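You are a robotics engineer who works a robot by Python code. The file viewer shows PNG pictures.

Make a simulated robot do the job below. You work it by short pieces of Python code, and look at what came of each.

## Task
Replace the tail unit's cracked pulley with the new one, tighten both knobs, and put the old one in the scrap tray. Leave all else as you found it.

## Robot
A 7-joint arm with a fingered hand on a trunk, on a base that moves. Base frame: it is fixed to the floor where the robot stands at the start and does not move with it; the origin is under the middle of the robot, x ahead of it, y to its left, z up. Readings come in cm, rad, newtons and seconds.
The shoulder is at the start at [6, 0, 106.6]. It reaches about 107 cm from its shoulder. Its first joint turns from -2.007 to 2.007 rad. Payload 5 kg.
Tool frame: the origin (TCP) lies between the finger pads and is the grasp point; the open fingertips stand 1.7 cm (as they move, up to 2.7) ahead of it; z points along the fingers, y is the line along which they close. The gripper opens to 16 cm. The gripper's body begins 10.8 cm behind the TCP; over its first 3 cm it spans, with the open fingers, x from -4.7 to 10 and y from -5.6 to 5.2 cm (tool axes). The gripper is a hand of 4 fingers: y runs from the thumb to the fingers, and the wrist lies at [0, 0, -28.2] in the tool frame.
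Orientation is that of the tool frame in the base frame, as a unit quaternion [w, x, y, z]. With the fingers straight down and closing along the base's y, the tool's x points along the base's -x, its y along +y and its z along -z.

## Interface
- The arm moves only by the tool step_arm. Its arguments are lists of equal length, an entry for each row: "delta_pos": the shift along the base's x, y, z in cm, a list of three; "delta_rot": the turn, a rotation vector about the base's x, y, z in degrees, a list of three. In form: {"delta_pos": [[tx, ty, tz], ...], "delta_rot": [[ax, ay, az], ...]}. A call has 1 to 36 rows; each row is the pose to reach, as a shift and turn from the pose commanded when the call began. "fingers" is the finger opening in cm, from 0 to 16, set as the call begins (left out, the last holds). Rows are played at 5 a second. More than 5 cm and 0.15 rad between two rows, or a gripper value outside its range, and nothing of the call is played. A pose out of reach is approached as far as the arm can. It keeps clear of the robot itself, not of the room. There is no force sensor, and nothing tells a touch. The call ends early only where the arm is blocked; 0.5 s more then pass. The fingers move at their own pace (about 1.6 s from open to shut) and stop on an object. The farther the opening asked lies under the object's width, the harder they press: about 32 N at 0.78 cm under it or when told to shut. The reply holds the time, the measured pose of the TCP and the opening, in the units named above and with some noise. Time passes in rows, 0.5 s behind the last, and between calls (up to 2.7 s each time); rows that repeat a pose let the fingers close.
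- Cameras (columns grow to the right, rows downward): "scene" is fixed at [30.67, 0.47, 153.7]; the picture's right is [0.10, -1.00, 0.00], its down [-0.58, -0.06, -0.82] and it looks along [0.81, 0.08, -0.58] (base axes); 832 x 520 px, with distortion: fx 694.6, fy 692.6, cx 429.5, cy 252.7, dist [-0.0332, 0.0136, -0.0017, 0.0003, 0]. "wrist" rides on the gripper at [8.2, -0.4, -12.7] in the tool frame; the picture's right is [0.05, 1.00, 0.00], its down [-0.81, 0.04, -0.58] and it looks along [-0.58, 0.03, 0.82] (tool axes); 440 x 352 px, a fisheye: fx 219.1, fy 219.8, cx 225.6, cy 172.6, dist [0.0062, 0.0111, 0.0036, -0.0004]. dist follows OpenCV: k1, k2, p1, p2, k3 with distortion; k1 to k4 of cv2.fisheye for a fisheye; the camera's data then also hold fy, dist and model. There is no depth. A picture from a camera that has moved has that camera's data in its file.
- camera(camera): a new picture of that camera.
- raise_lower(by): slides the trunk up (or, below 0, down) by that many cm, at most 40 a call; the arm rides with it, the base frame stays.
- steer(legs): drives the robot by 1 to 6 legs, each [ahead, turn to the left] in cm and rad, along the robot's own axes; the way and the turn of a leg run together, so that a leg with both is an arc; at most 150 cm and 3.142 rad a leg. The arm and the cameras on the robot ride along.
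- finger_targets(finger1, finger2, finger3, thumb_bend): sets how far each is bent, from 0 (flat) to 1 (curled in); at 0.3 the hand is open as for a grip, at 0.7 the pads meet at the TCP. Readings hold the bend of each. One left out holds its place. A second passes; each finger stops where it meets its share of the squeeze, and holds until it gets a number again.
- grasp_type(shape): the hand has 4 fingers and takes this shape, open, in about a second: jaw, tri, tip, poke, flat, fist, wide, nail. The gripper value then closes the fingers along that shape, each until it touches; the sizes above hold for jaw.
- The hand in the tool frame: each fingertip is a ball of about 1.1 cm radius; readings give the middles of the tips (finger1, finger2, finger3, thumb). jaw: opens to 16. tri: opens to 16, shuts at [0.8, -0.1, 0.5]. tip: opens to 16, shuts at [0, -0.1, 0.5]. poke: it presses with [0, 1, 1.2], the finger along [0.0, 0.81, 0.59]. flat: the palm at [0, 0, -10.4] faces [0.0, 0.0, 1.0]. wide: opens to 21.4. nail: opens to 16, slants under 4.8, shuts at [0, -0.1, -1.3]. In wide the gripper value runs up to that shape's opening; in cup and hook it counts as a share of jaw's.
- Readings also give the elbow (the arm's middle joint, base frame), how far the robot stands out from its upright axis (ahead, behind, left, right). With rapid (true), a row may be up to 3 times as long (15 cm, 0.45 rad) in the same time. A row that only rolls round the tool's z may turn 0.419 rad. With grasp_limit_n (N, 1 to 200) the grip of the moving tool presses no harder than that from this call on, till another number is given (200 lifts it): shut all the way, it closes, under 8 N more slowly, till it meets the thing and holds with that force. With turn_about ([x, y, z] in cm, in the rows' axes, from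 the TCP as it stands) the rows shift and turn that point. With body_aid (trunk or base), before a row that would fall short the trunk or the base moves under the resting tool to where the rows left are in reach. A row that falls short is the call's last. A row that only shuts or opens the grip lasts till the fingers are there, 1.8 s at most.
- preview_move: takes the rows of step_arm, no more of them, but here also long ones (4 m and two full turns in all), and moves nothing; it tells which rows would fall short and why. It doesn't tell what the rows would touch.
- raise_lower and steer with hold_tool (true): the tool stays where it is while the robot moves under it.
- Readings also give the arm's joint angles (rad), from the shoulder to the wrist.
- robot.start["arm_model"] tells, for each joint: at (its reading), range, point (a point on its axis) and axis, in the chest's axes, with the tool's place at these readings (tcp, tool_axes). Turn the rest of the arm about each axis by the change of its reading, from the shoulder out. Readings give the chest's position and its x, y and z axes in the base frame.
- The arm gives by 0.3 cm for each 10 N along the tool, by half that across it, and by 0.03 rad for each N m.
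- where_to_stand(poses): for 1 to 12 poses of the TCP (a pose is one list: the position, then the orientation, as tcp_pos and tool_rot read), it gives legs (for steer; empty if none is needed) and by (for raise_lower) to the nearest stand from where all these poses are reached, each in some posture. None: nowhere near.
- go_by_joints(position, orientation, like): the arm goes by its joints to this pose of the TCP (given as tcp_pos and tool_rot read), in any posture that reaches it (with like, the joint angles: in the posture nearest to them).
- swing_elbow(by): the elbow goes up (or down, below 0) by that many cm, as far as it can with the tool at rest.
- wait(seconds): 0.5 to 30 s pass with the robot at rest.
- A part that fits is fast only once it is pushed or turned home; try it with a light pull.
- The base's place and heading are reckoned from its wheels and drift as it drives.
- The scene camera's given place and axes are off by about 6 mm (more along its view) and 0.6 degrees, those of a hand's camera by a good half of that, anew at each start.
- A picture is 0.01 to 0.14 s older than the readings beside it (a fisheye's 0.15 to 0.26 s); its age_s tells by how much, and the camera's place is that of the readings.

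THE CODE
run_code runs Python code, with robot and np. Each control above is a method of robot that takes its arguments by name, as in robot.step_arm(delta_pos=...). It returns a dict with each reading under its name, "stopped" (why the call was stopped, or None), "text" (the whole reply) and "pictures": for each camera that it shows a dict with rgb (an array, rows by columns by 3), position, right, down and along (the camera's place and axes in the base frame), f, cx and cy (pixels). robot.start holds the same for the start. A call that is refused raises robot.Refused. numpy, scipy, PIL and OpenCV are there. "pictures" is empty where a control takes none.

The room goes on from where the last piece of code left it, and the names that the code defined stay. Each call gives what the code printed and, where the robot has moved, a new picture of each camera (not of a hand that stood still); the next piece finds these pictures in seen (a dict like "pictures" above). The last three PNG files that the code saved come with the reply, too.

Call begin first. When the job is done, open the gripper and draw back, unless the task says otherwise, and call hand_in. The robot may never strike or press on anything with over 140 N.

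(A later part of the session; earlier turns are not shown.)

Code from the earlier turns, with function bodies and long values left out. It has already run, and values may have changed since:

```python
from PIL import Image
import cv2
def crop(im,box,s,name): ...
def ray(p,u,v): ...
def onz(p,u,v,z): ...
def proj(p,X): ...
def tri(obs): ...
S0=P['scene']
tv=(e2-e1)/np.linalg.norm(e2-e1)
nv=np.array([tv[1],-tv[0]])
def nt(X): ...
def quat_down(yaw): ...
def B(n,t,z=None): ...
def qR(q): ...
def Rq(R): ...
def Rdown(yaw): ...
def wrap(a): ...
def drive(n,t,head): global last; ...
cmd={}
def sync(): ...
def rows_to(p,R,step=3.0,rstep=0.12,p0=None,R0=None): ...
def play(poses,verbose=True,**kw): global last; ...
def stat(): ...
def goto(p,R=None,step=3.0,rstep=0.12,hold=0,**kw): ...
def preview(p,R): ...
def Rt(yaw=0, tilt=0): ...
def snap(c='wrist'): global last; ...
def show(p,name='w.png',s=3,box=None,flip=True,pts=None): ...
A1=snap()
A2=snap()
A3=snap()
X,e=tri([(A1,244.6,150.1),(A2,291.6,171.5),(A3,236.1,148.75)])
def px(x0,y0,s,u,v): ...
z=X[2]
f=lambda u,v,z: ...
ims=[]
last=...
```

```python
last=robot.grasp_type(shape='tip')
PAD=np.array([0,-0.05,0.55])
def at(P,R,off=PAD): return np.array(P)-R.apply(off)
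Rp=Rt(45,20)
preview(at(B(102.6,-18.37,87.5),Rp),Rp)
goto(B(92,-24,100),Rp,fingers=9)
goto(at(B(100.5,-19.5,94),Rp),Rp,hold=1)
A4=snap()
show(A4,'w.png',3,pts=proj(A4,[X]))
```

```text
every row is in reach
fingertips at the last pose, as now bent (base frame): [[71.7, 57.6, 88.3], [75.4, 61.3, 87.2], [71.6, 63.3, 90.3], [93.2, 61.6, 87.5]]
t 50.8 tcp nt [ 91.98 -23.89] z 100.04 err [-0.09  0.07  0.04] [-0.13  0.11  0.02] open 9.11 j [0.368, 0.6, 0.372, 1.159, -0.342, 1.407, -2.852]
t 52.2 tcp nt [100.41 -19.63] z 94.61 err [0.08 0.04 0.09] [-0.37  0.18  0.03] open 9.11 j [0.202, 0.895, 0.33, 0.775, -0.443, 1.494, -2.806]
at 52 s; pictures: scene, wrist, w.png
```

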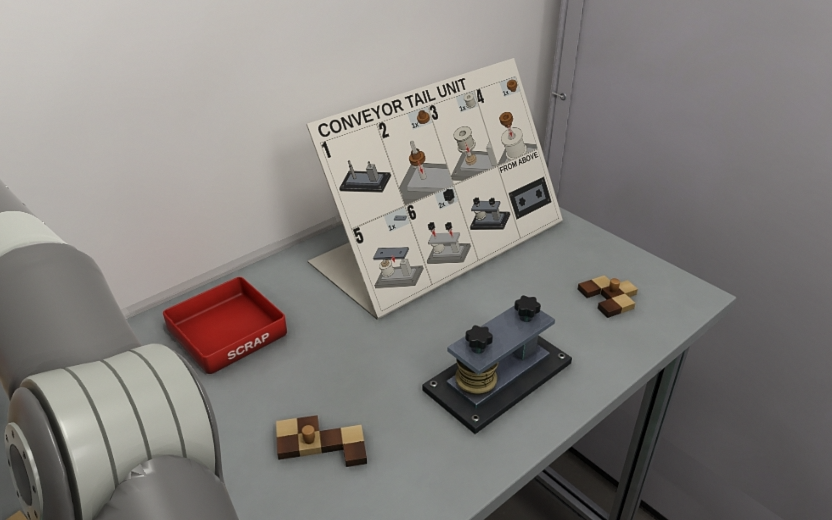

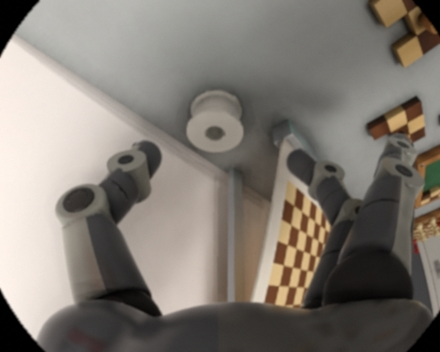

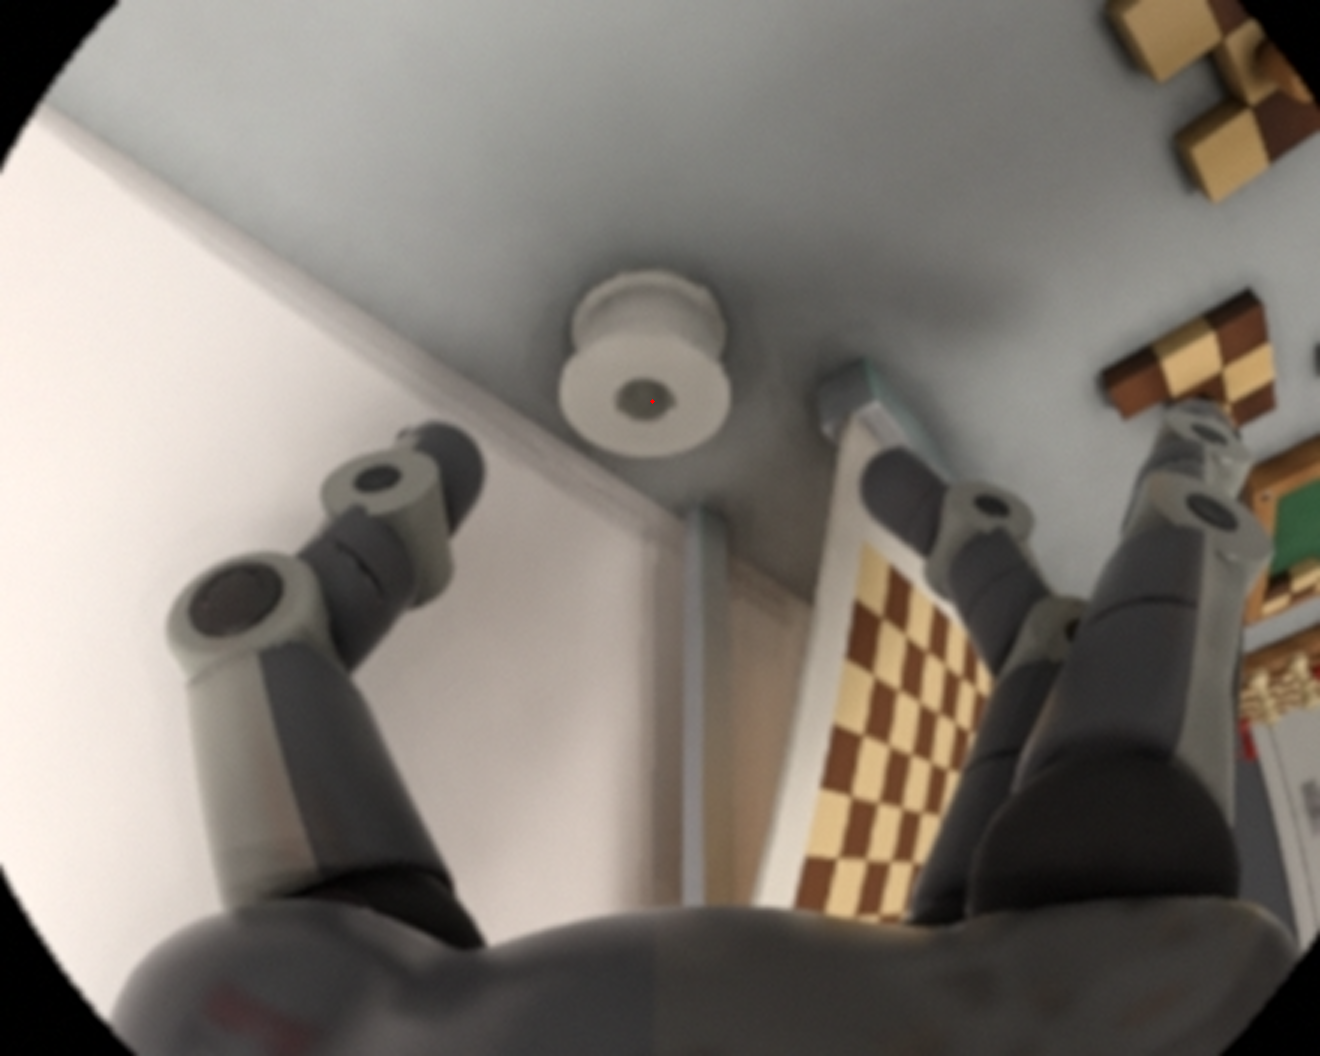

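```python
X,e=tri([(A1,244.6,150.1),(A2,291.6,171.5),(A3,236.1,148.75),(A4,*px(0,0,3,645,398))]);print(X,nt(X),e)
G=np.array([X[0],X[1],87.6])
goto(at(G+[0,0,4],Rp),Rp,fingers=8.2,step=2)
goto(at(G,Rp),Rp,step=1.2,hold=1)
A5=snap();show(A5,'w.png',3,pts=proj(A5,[X,G]))
```

```text
[84.42 61.64 88.88] [102.91 -18.32] [np.float64(0.04962417776754236), np.float64(0.1101449722368109), np.float64(0.07370081421878567), np.float64(0.08198481753072218)]
t 53.0 tcp nt [102.63 -18.41] z 92.06 err [-0.08 -0.07 -0.06] [-0.37  0.02  0.  ] open 7.52 j [0.154, 1.007, 0.314, 0.625, -0.469, 1.532, -2.813]
t 54.4 tcp nt [102.73 -18.42] z 87.95 err [-0.   -0.01 -0.17] [-0.21  0.03  0.  ] open 8.12 j [0.173, 1.012, 0.332, 0.724, -0.435, 1.405, -2.772]
at 54 s; pictures: scene, wrist, w.png
```

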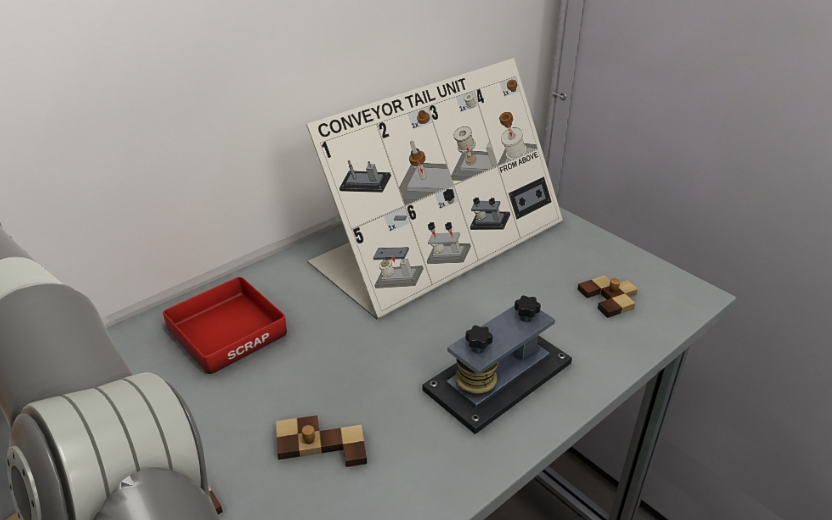

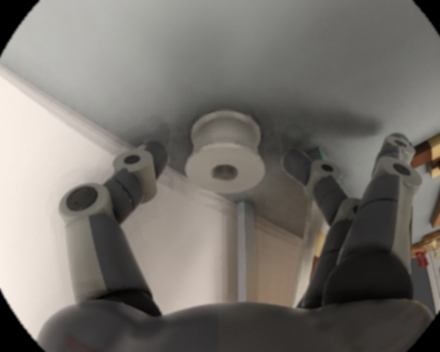

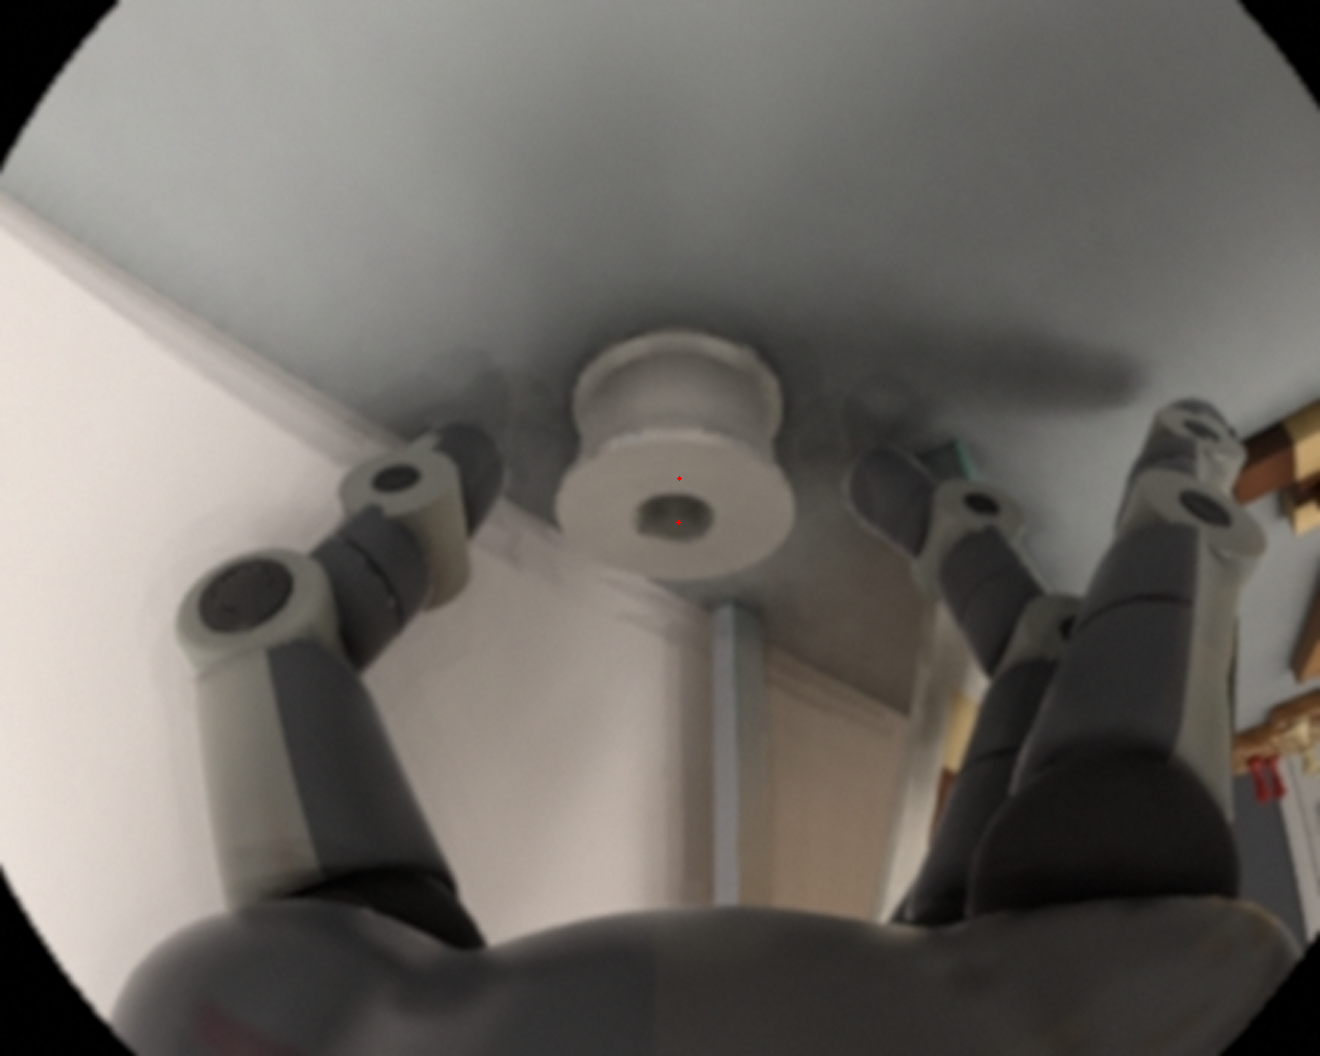

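```python
G[2]=87.3
goto(at(G,Rp),Rp)
goto(cmd['p'],fingers=0,grasp_limit_n=15,hold=5)
print(last['fingertips']);A6=snap()
goto(cmd['p']+[0,0,3],step=0.8)
goto(cmd['p']+B(-4,-2,6),step=2)
print(last['fingertips'])
A7=snap()
Image.fromarray(cv2.resize(np.hstack([A6['rgb'][60:260,110:330],A7['rgb'][60:260,110:330]]),None,fx=3,fy=3,interpolation=cv2.INTER_CUBIC)).save('w.png')
```

```text
t 55.0 tcp nt [102.75 -18.37] z 87.69 err [-0.03  0.04 -0.13] [-0.21  0.03  0.  ] open 8.12 j [0.173, 1.014, 0.332, 0.728, -0.433, 1.4, -2.77]
t 57.9 tcp nt [102.73 -18.34] z 87.70 err [-0.06  0.04 -0.12] [-0.29  0.11  0.02] open 4.14 j [0.173, 1.016, 0.332, 0.726, -0.433, 1.4, -2.772]
[[3.02, 9.71, 0.44], [-0.03, 3.08, 0.6], [-3.06, 9.78, 0.3], [0.05, -3.23, 0.34]]
t 59.1 tcp nt [102.6  -18.42] z 90.79 err [-0.09 -0.1  -0.03] [-0.21  0.03  0.  ] open 4.14 j [0.162, 1.007, 0.321, 0.663, -0.456, 1.485, -2.798]
t 60.3 tcp nt [ 98.83 -20.45] z 96.72 err [ 0.08  0.04 -0.1 ] [-0.11 -0.07  0.07] open 4.16 j [0.236, 0.82, 0.344, 0.86, -0.429, 1.477, -2.806]
[[3.03, 9.49, 0.56], [-0.03, 3.08, 0.6], [-2.89, 9.49, 0.51], [0.05, -3.23, 0.34]]
at 60 s; pictures: scene, wrist, w.png
```

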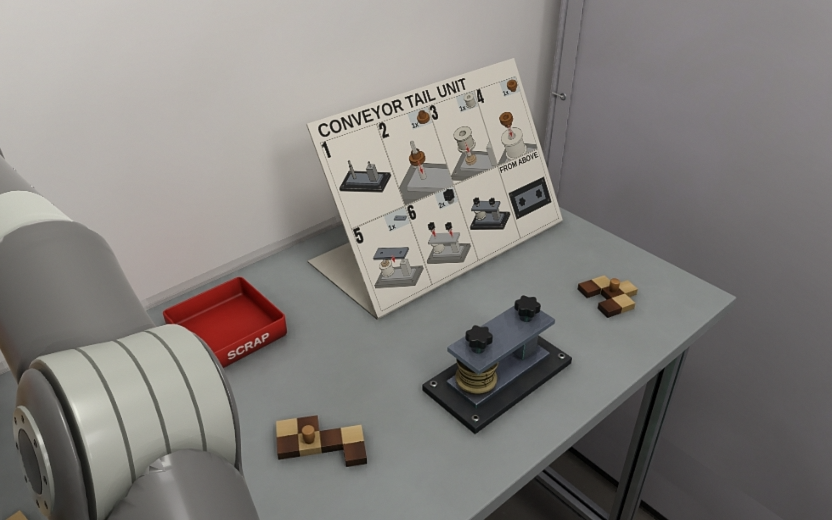

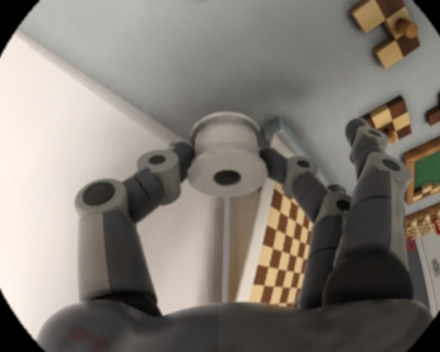

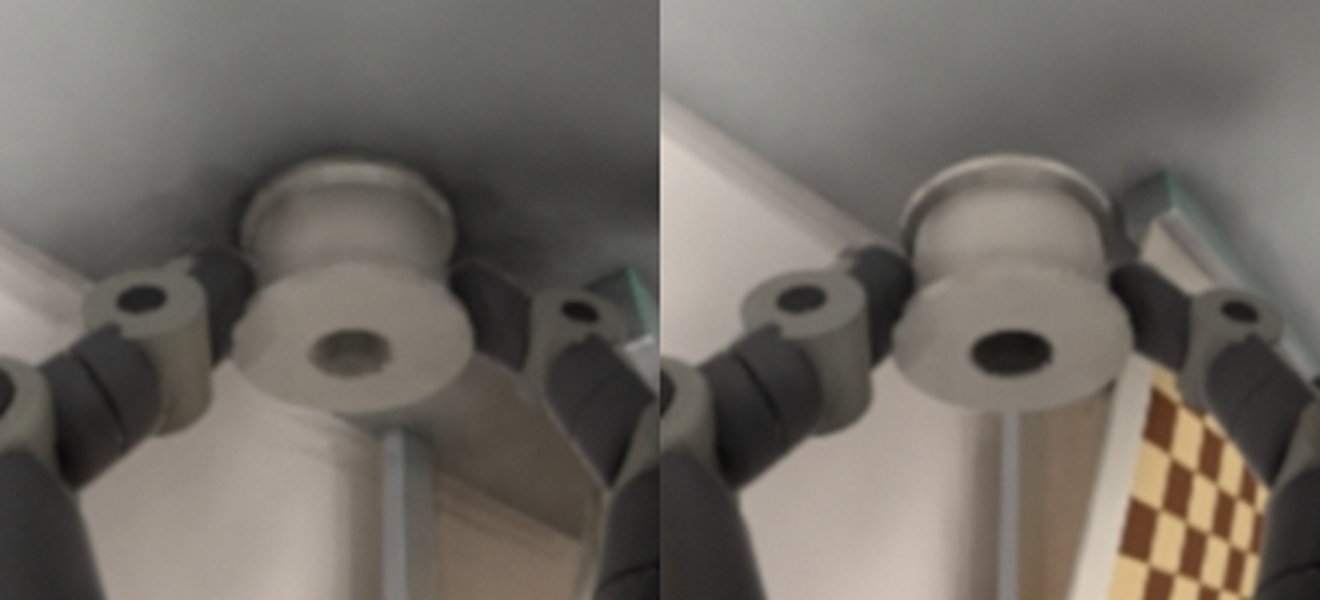

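```python
goto(B(88,-26,106),Rt(20,20))
goto(B(68,-40,108),Rt(0,20))
def ortho(p,z,n0,n1,t0,t1,s,grid=5):
    ns=np.arange(n1,n0,-1/s);ts=np.arange(t1,t0,-1/s)
    N,T=np.meshgrid(ns,ts,indexing='ij')
    Xw=np.concatenate([N[...,None]*nv+T[...,None]*tv,np.full(N.shape+(1,),z)],-1)
    uv=proj(p,Xw.reshape(-1,3)).reshape(N.shape+(2,)).astype(np.float32)
    im=cv2.remap(p['rgb'],uv[...,0],uv[...,1],cv2.INTER_CUBIC)
    if grid:
        for n in np.arange(np.ceil(n0/grid)*grid,n1,grid):
            y=int(round((n1-n)*s)); cv2.putText(im,'%g'%n,(2,y-2),0,0.45,(255,255,0),1)
            for t in np.arange(np.ceil(t0/grid)*grid,t1,grid):
                cv2.circle(im,(int(round((t1-t)*s)),y),1,(255,255,0),-1)
        for t in np.arange(np.ceil(t0/grid)*grid,t1,grid):
            cv2.putText(im,'%g'%t,(int((t1-t)*s)-10,12),0,0.45,(255,255,0),1)
    return im
Image.fromarray(ortho(S0,85,45,112,-118,-15,11)).save('map.png')
```

```text
t 61.9 tcp nt [ 87.97 -26.07] z 105.86 err [ 0.03 -0.07 -0.14] [-0.1   0.11  0.25] open 0.0 j [0.335, 0.387, 0.274, 1.318, -0.326, 1.34, -2.407]
t 64.3 tcp nt [ 68.04 -39.99] z 107.84 err [ 0.02  0.04 -0.16] [ 0.1  -0.01  0.08] open 0.0 j [0.578, -0.068, 0.096, 1.824, -0.166, 1.272, -2.466]
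at 64 s; pictures: scene, wrist, map.png
```

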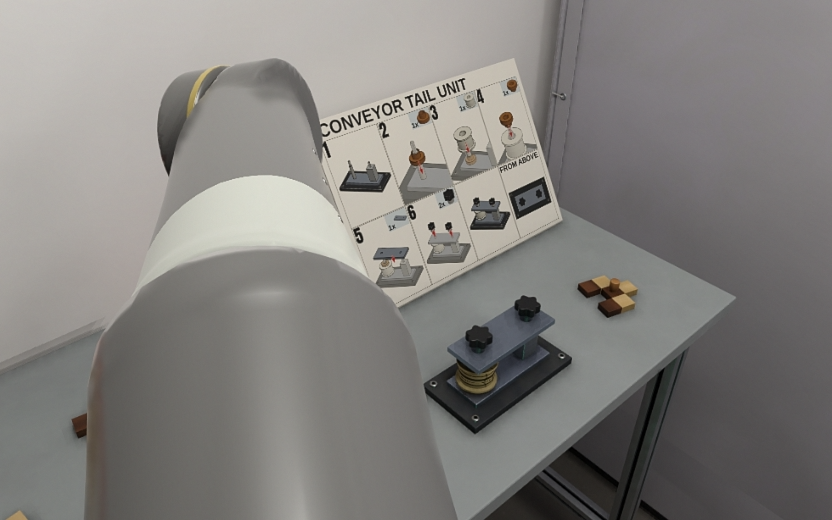

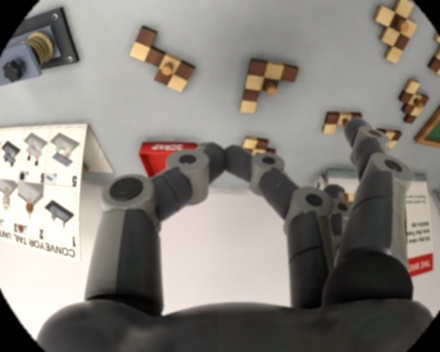

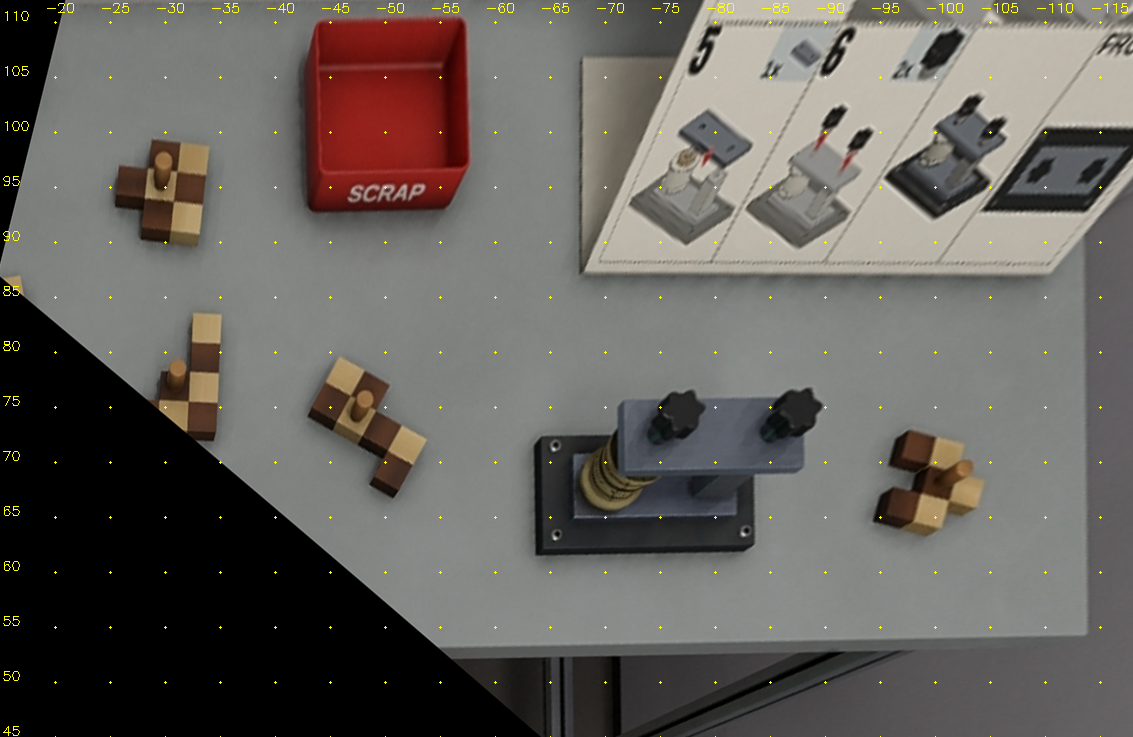

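```python
last=robot.grasp_type(shape='jaw')
goto(B(80,-22,110),Rt(0,10),fingers=16,hold=1)
A=snap();show(A,'w.png',3)
```

```text
t 67.5 tcp nt [ 79.82 -22.05] z 109.90 err [-0.09 -0.17 -0.1 ] [-0.28  0.03 -0.17] open 15.97 j [0.255, 0.265, 0.312, 1.354, -0.581, 1.63, -2.002]
at 68 s; pictures: scene, wrist, w.png
```

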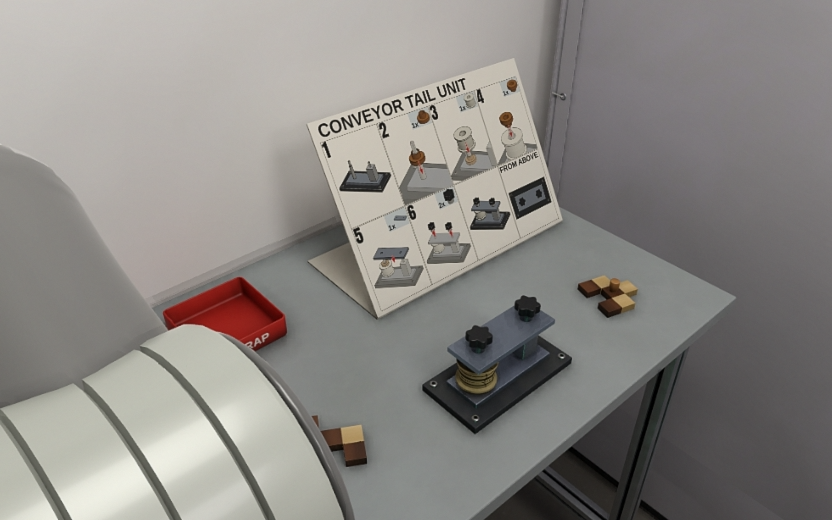

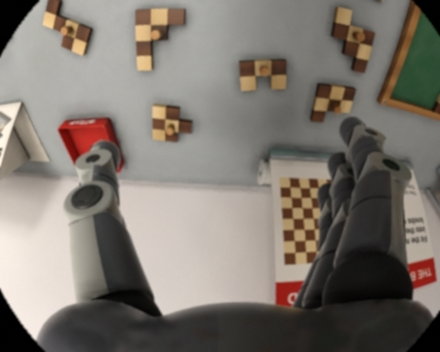

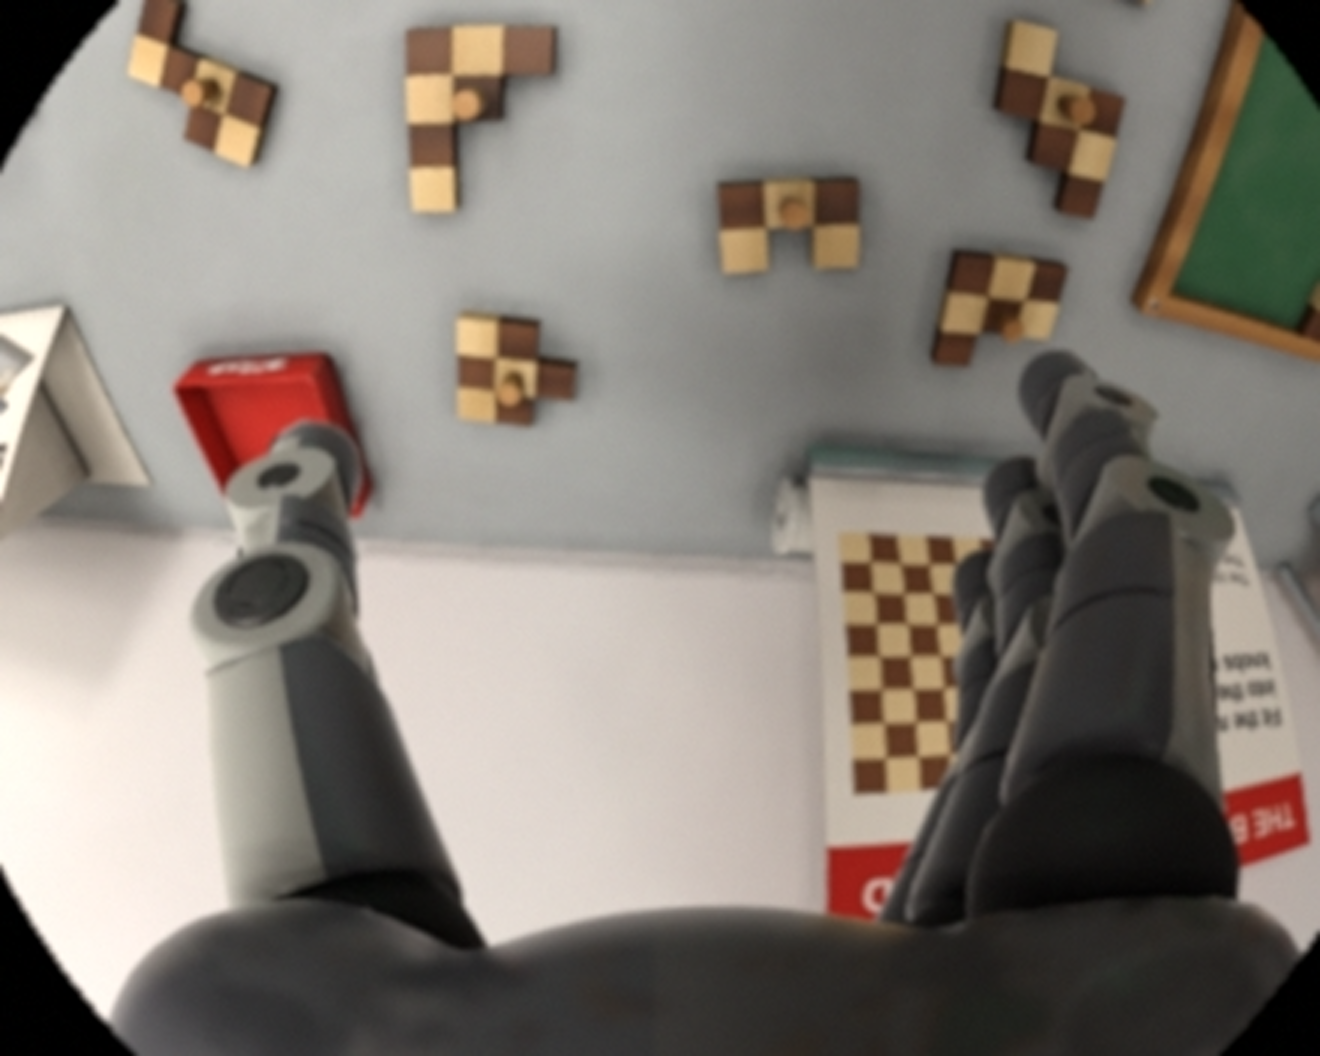

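```python
C1=A
goto(B(92,-28,102),Rt(35,20),hold=1)
C2=snap();show(C2,'c2.png',3)
goto(B(99,-23,96),Rt(50,25),fingers=12,hold=1)
C3=snap();show(C3,'c3.png',3)
```

```text
t 69.4 tcp nt [ 92.   -28.09] z 101.90 err [ 0.07 -0.07 -0.1 ] [-0.24 -0.1   0.09] open 15.97 j [0.443, 0.579, 0.419, 1.152, -0.401, 1.401, -2.693]
t 70.8 tcp nt [ 99.04 -22.93] z 95.86 err [-0.02  0.08 -0.14] [-0.21 -0.11 -0.2 ] open 12.05 j [0.375, 0.836, 0.489, 0.913, -0.414, 1.403, -2.913]
at 71 s; pictures: scene, wrist, c2.png, c3.png
```

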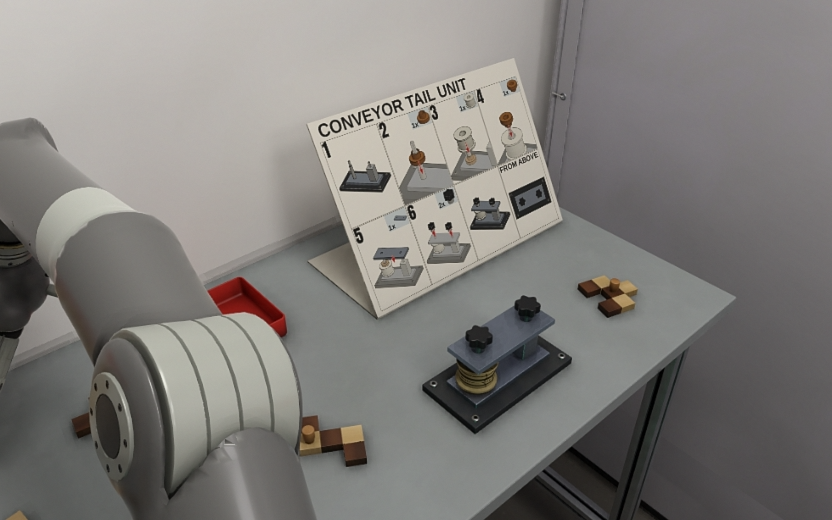

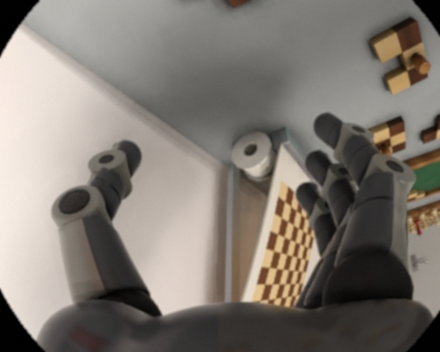

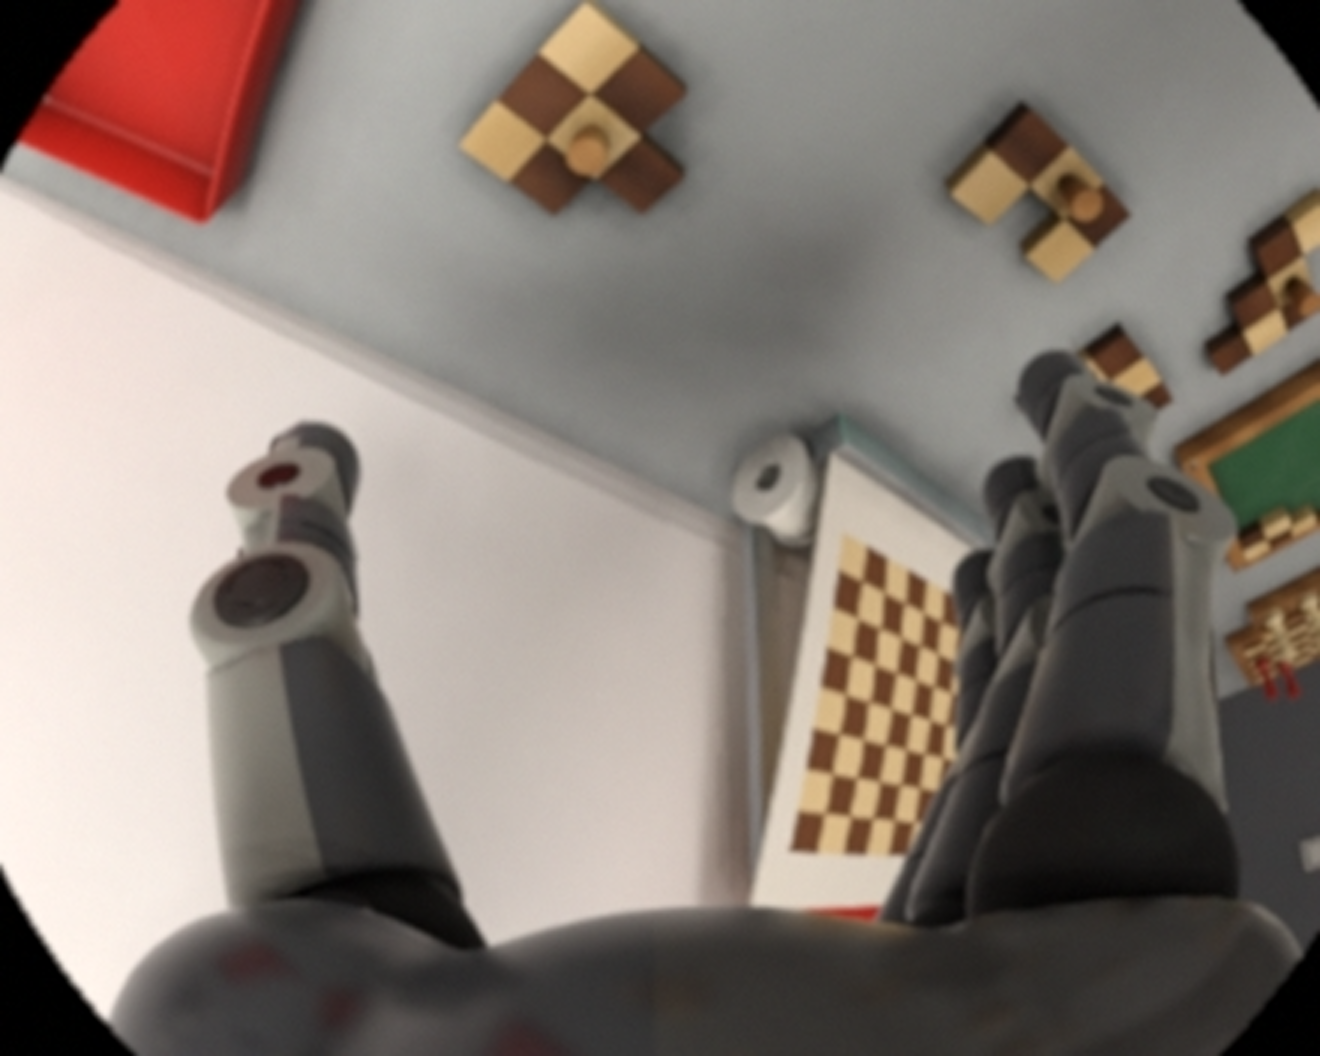

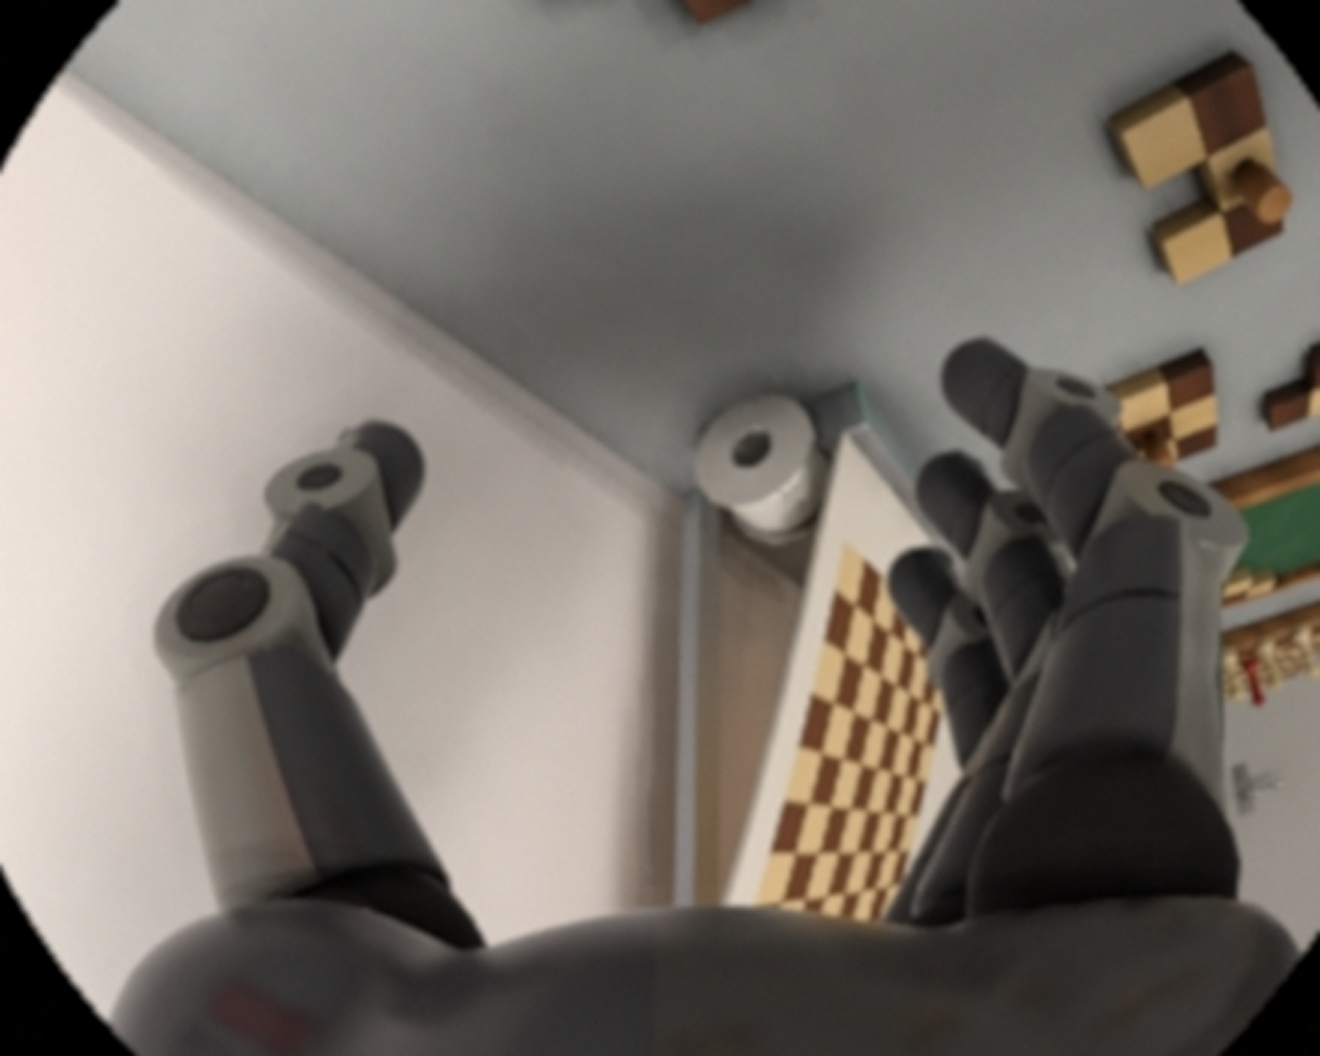

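```python
def showg(p,name,box,s):
    show(p,name,s,box)
showg(C1,'c1.png',(240,135,310,205),12)
showg(C2,'c2.png',(230,125,300,195),12)
showg(C3,'c3.png',(220,120,300,200),11)
```

```text
at 71 s; pictures: c1.png, c2.png, c3.png
```

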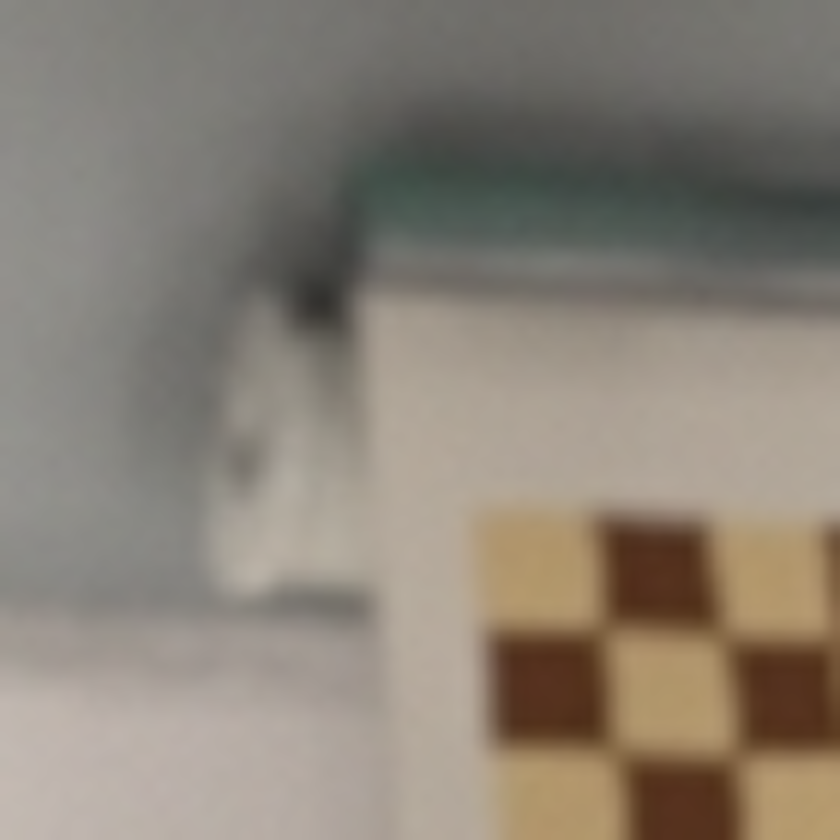

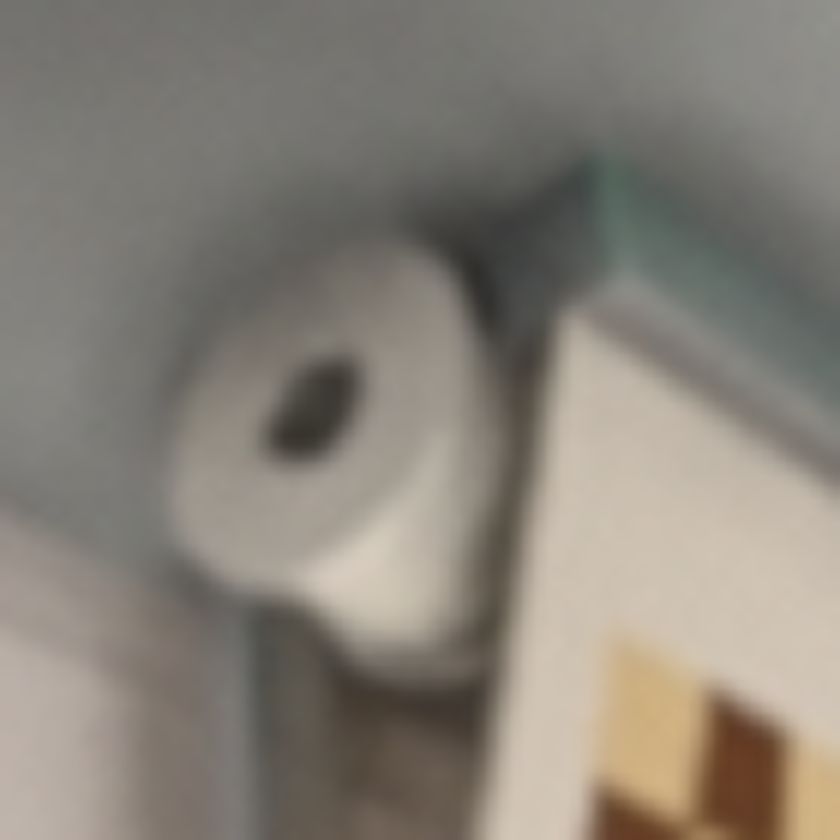

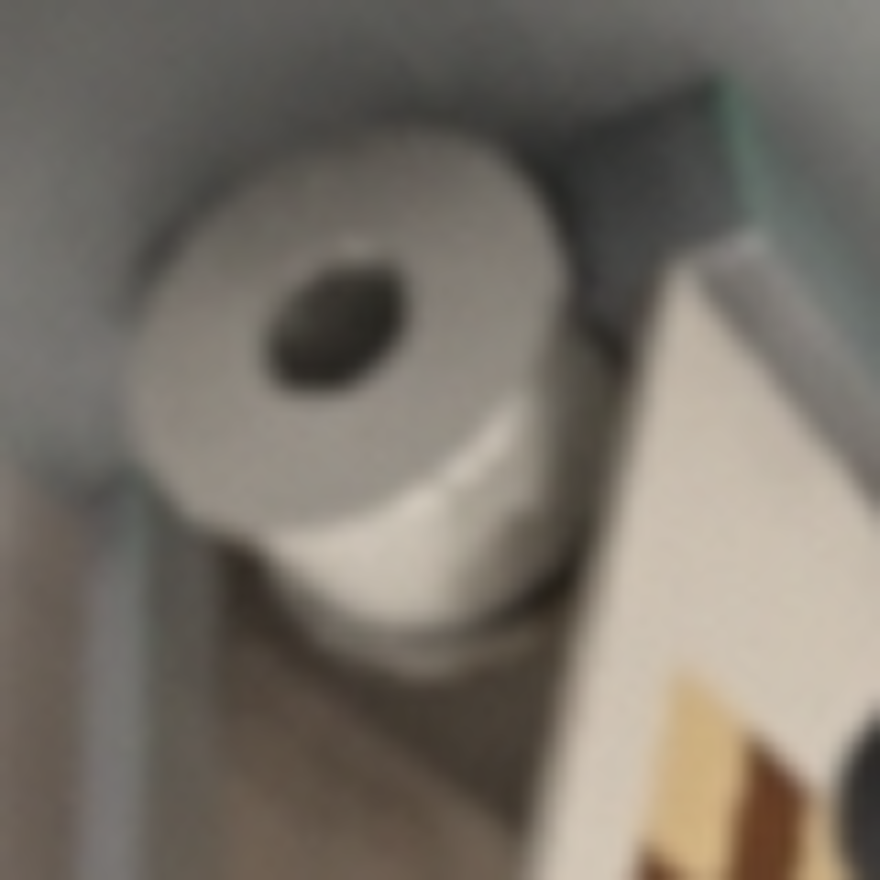

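```python
c1=lambda u,v:(C1,*px(240,135,12,u,v)); c2=lambda u,v:(C2,*px(230,125,12,u,v)); c3=lambda u,v:(C3,*px(220,120,11,u,v))
def T(name,obs):
    X,e=tri(obs);print(name,nt(X),'z %.2f'%X[2],np.round(e,2));return X
F=T('face',[c1(245,455),c2(315,410),c3(337,326)])
T('ledge top front',[c1(365,245),c2(622,272),c3(760,232)])
T('ledge bottom front',[c1(355,165),c2(600,155),c3(725,75)])
T('board corner',[c1(358,292),c2(570,315),c3(682,265)])
T('checker corner',[c1(478,510),c2(617,630),c3(680,665)])
T('checker top corner',[(C1,*px(0,0,3,855,793)),(C2,*px(0,0,3,790,852))])
def onplane(p,u,v,P0,N):
    o,d=ray(p,u,v);return o+d*((P0-o)@N)/(d@N)
N3=np.array([*nv,0]);T3=np.array([*tv,0]);Z3=np.array([0,0,1.])
def ntz(X): return np.array([X@N3,X@T3,X[2]])
Pe=B(100,-11.7,88)
print('board edge')
for uv in [(838,440),(800,590),(770,700),(745,820),(725,900)]:
    print(ntz(onplane(C3,*px(0,0,3,*uv),Pe,T3)))
print('ledge back',ntz(onplane(*c3(560,150),Pe,T3)),ntz(onplane(*c3(620,360),Pe,T3)))
print('leg')
for uv in [(685,500),(697,500),(678,900),(695,900)]:
    print(ntz(onplane(C3,*px(0,0,3,*uv),Pe,T3)))
for uv in [(742,530),(755,530),(750,860),(758,860)]:
    print(ntz(onplane(C2,*px(0,0,3,*uv),Pe,T3)))
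print('wall',[ntz(onz(C3,*px(0,0,3,*uv),85)) for uv in [(200,180),(400,305),(600,440)]])
```

```text
face [102.67 -13.62] z 87.55 [0.11 0.13 0.12]
ledge top front [ 97.87 -12.29] z 87.35 [0.05 0.15 0.11]
ledge bottom front [ 98.03 -12.1 ] z 84.87 [0.09 0.13 0.12]
board corner [ 98.9  -12.22] z 87.38 [0.06 0.15 0.12]
checker corner [100.23 -10.4 ] z 91.22 [0.06 0.16 0.11]
checker top corner [105.76 -10.23] z 107.34 [0.1 0.1]
board edge
[ 99.37 -11.7   87.27]
[101.71 -11.7   93.55]
[103.21 -11.7   97.71]
[104.34 -11.7  102.2 ]
[105.18 -11.7  105.22]
ledge back [100.34 -11.7   84.63] [ 99.9  -11.7   87.99]
leg
[107.5  -11.7   87.38]
[106.78 -11.7   87.63]
[107.35 -11.7  105.31]
[106.54 -11.7  105.27]
[107.21 -11.7   87.93]
[106.06 -11.7   88.53]
[107.19 -11.7  107.78]
[106.62 -11.7  107.83]
wall [array([110.72, -36.56,  85.  ]), array([110.17, -27.04,  85.  ]), array([109.89, -15.42,  85.  ])]
at 71 s; pictures: none, as the robot has not moved
```

```python
goto(B(90,-28,104),Rt(25,15))
goto(B(62,-30,106),Rt(0,-10))
goto(B(55,-30,104),Rt(0,-45),hold=1)
D=snap();show(D,'w.png',3)
print(last['stands out'])
```

```text
t 72.3 tcp nt [ 90.11 -27.95] z 103.87 err [ 0.04  0.12 -0.13] [-0.    0.03 -0.2 ] open 12.03 j [0.368, 0.532, 0.346, 1.141, -0.482, 1.501, -2.513]
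t 74.7 tcp nt [ 61.98 -29.99] z 105.96 err [-0.02 -0.01 -0.04] [-0.1  -0.32 -0.13] open 12.03 j [0.412, 0.056, 0.234, 1.705, -0.649, 1.883, -2.34]
t 76.3 tcp nt [ 55.1  -29.93] z 103.80 err [ 0.02  0.13 -0.2 ] [-0.09  0.16  0.2 ] open 12.03 j [0.346, 0.314, 0.229, 1.637, -1.232, 2.621, -2.754]
[64.8, 30.2, 34.5, 34.5]
at 76 s; pictures: scene, wrist, w.png
```

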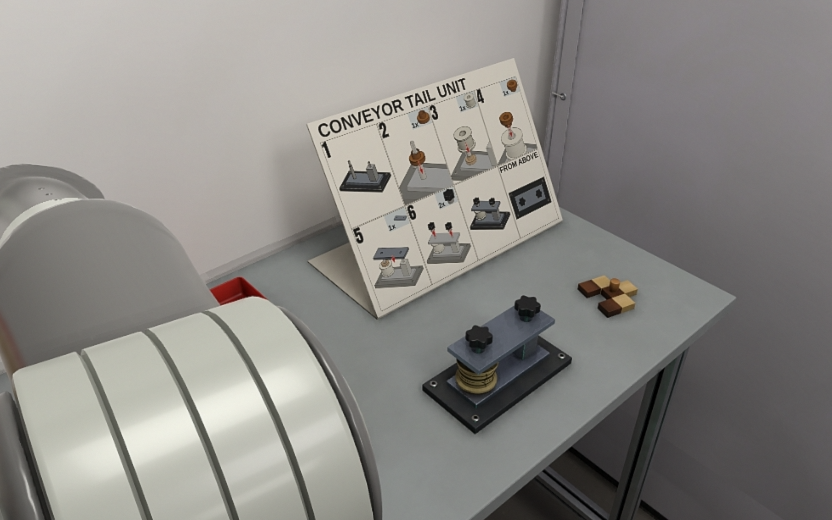

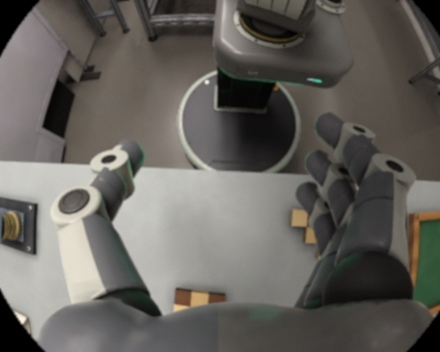

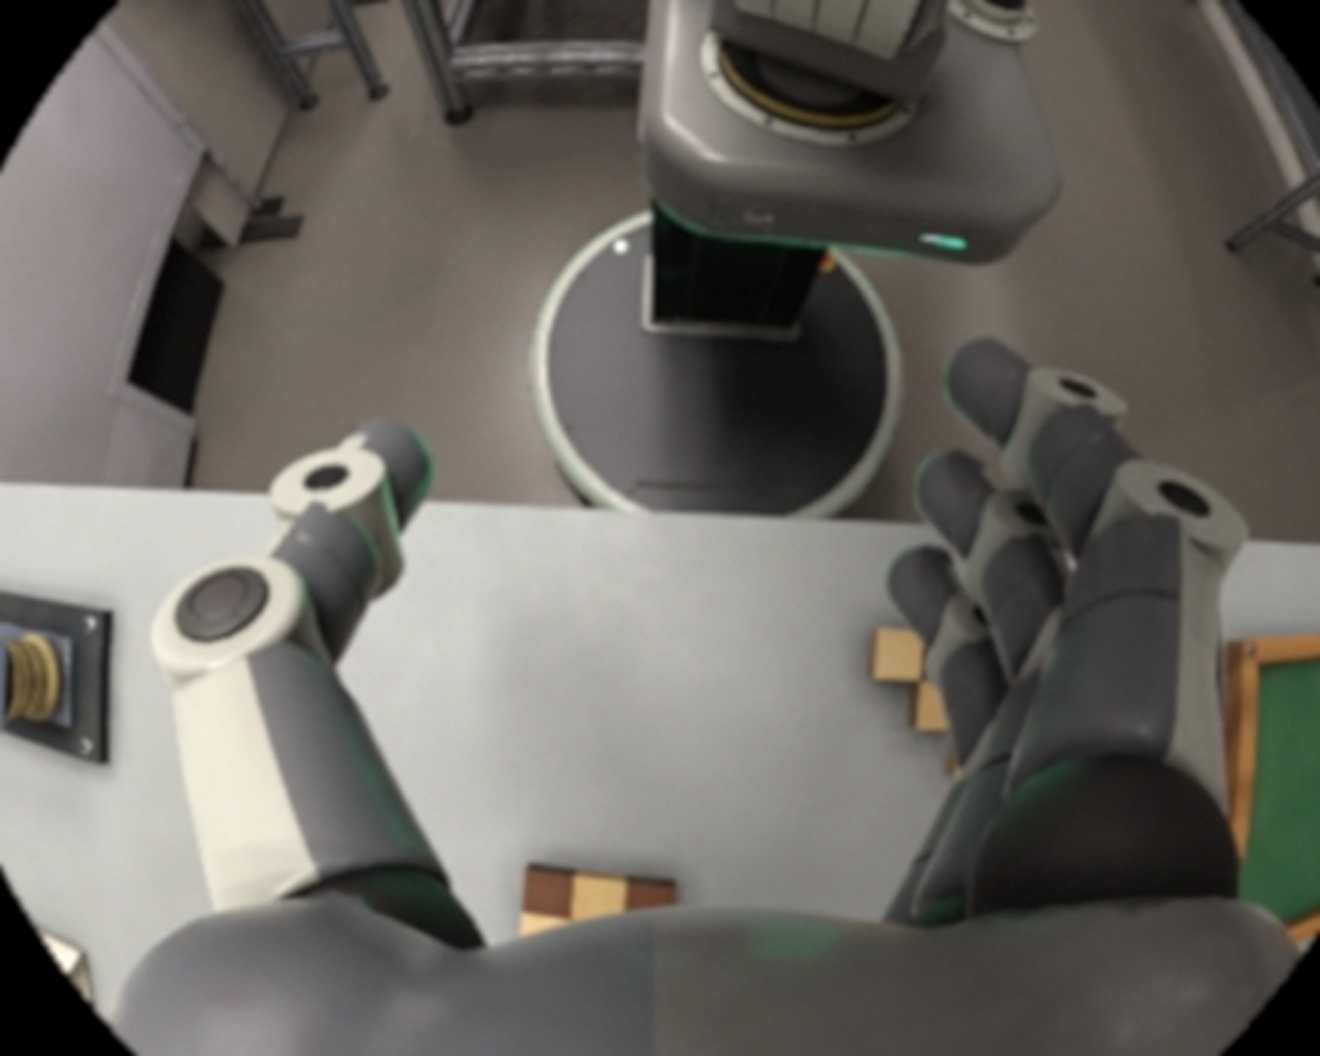

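```python
for z in (70,75,80): print(z,ntz(onz(D,262,80,z)),ntz(onz(D,330,86,z)),ntz(onz(D,222,73,z)))
print('edge',[ntz(onz(D,*px(0,0,3,*uv),84.9)) for uv in [(100,487),(500,506),(850,522),(1280,545)]])
print(nt(np.array(last['robot x, y, heading'])))
for z in (20,30,40): print(z,ntz(onz(D,177,125,z)),ntz(onz(D,300,125,z)))
```

```text
70 [ 24.54 -20.28  70.  ] [23.27  0.02 70.  ] [ 23.2  -30.94  70.  ]
75 [ 28.01 -21.32  75.  ] [26.87 -3.1  75.  ] [ 26.81 -30.89  75.  ]
80 [ 31.48 -22.36  80.  ] [30.47 -6.23 80.  ] [ 30.42 -30.84  80.  ]
edge [array([ 52.04, -68.74,  84.9 ]), array([ 52.16, -38.87,  84.9 ]), array([ 52.15, -20.09,  84.9 ]), array([52.3 , 16.07, 84.9 ])]
[ 16.16 -21.65]
20 [ 18.65 -51.99  20.  ] [14.66  9.62 20.  ]
30 [ 22.67 -49.81  30.  ] [19.08  5.57 30.  ]
40 [ 26.69 -47.63  40.  ] [23.51  1.51 40.  ]
at 76 s; pictures: none, as the robot has not moved
```

```python
goto(B(68,-30,104),Rt(0,0))
last=robot.steer(legs=[[12,0]]);sync();print(last['stopped'],nt(np.array(last['robot x, y, heading'])),last['robot x, y, heading'])
ims=[]
last=robot.grasp_type(shape='poke');print(last['bend'],last['fingertips']);ims.append(snap()['rgb'])
last=robot.grasp_type(shape='jaw')
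last=robot.finger_targets(finger1=0.35,finger2=1,finger3=1,thumb_bend=0.4);last=robot.wait(seconds=1);print(last['bend'],last['fingertips']);ims.append(snap()['rgb'])
last=robot.finger_targets(finger1=1,finger2=0.35,finger3=1,thumb_bend=0.4);last=robot.wait(seconds=1);print(last['bend'],last['fingertips']);ims.append(snap()['rgb'])
last=robot.finger_targets(finger1=0.15,finger2=1,finger3=1,thumb_bend=0.2);last=robot.wait(seconds=1);print(last['bend'],last['fingertips']);ims.append(snap()['rgb'])
Image.fromarray(cv2.resize(np.vstack([np.hstack(ims[:2]),np.hstack(ims[2:])]),None,fx=1.5,fy=1.5,interpolation=cv2.INTER_CUBIC)).save('sh.png')
```

```text
t 78.3 tcp nt [ 68.05 -29.79] z 103.99 err [-0.11  0.18 -0.01] [-0.21 -0.09 -0.08] open 12.03 j [0.408, 0.094, 0.241, 1.702, -0.508, 1.611, -2.206]
None [ 28.29 -21.59] [35.16, 5.49, 0.811]
[0.81, 0.8, 0.81, 0.34] [[3.01, 1.22, -3.8], [0.05, 1.53, -3.64], [-3.06, 1.17, -3.73], [0.02, 0.57, 0.27]]
[0.35, 0.59, 0.59, 0.4] [[2.99, 8.15, 0.48], [0.02, 2.95, 1.13], [-3.01, 2.96, 1.26], [0.05, -7.67, 0.41]]
[0.66, 0.38, 0.83, 0.41] [[2.92, 1.92, 0.46], [0.0, 7.54, 0.79], [-2.99, -1.95, -1.21], [0.01, -7.45, 0.37]]
[0.36, 0.68, 0.92, 0.33] [[3.03, 7.71, 0.75], [0.0, 1.65, 0.38], [-2.9, -2.6, -3.21], [-0.08, -9.21, 0.27]]
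at 89 s; pictures: scene, wrist, sh.png
```

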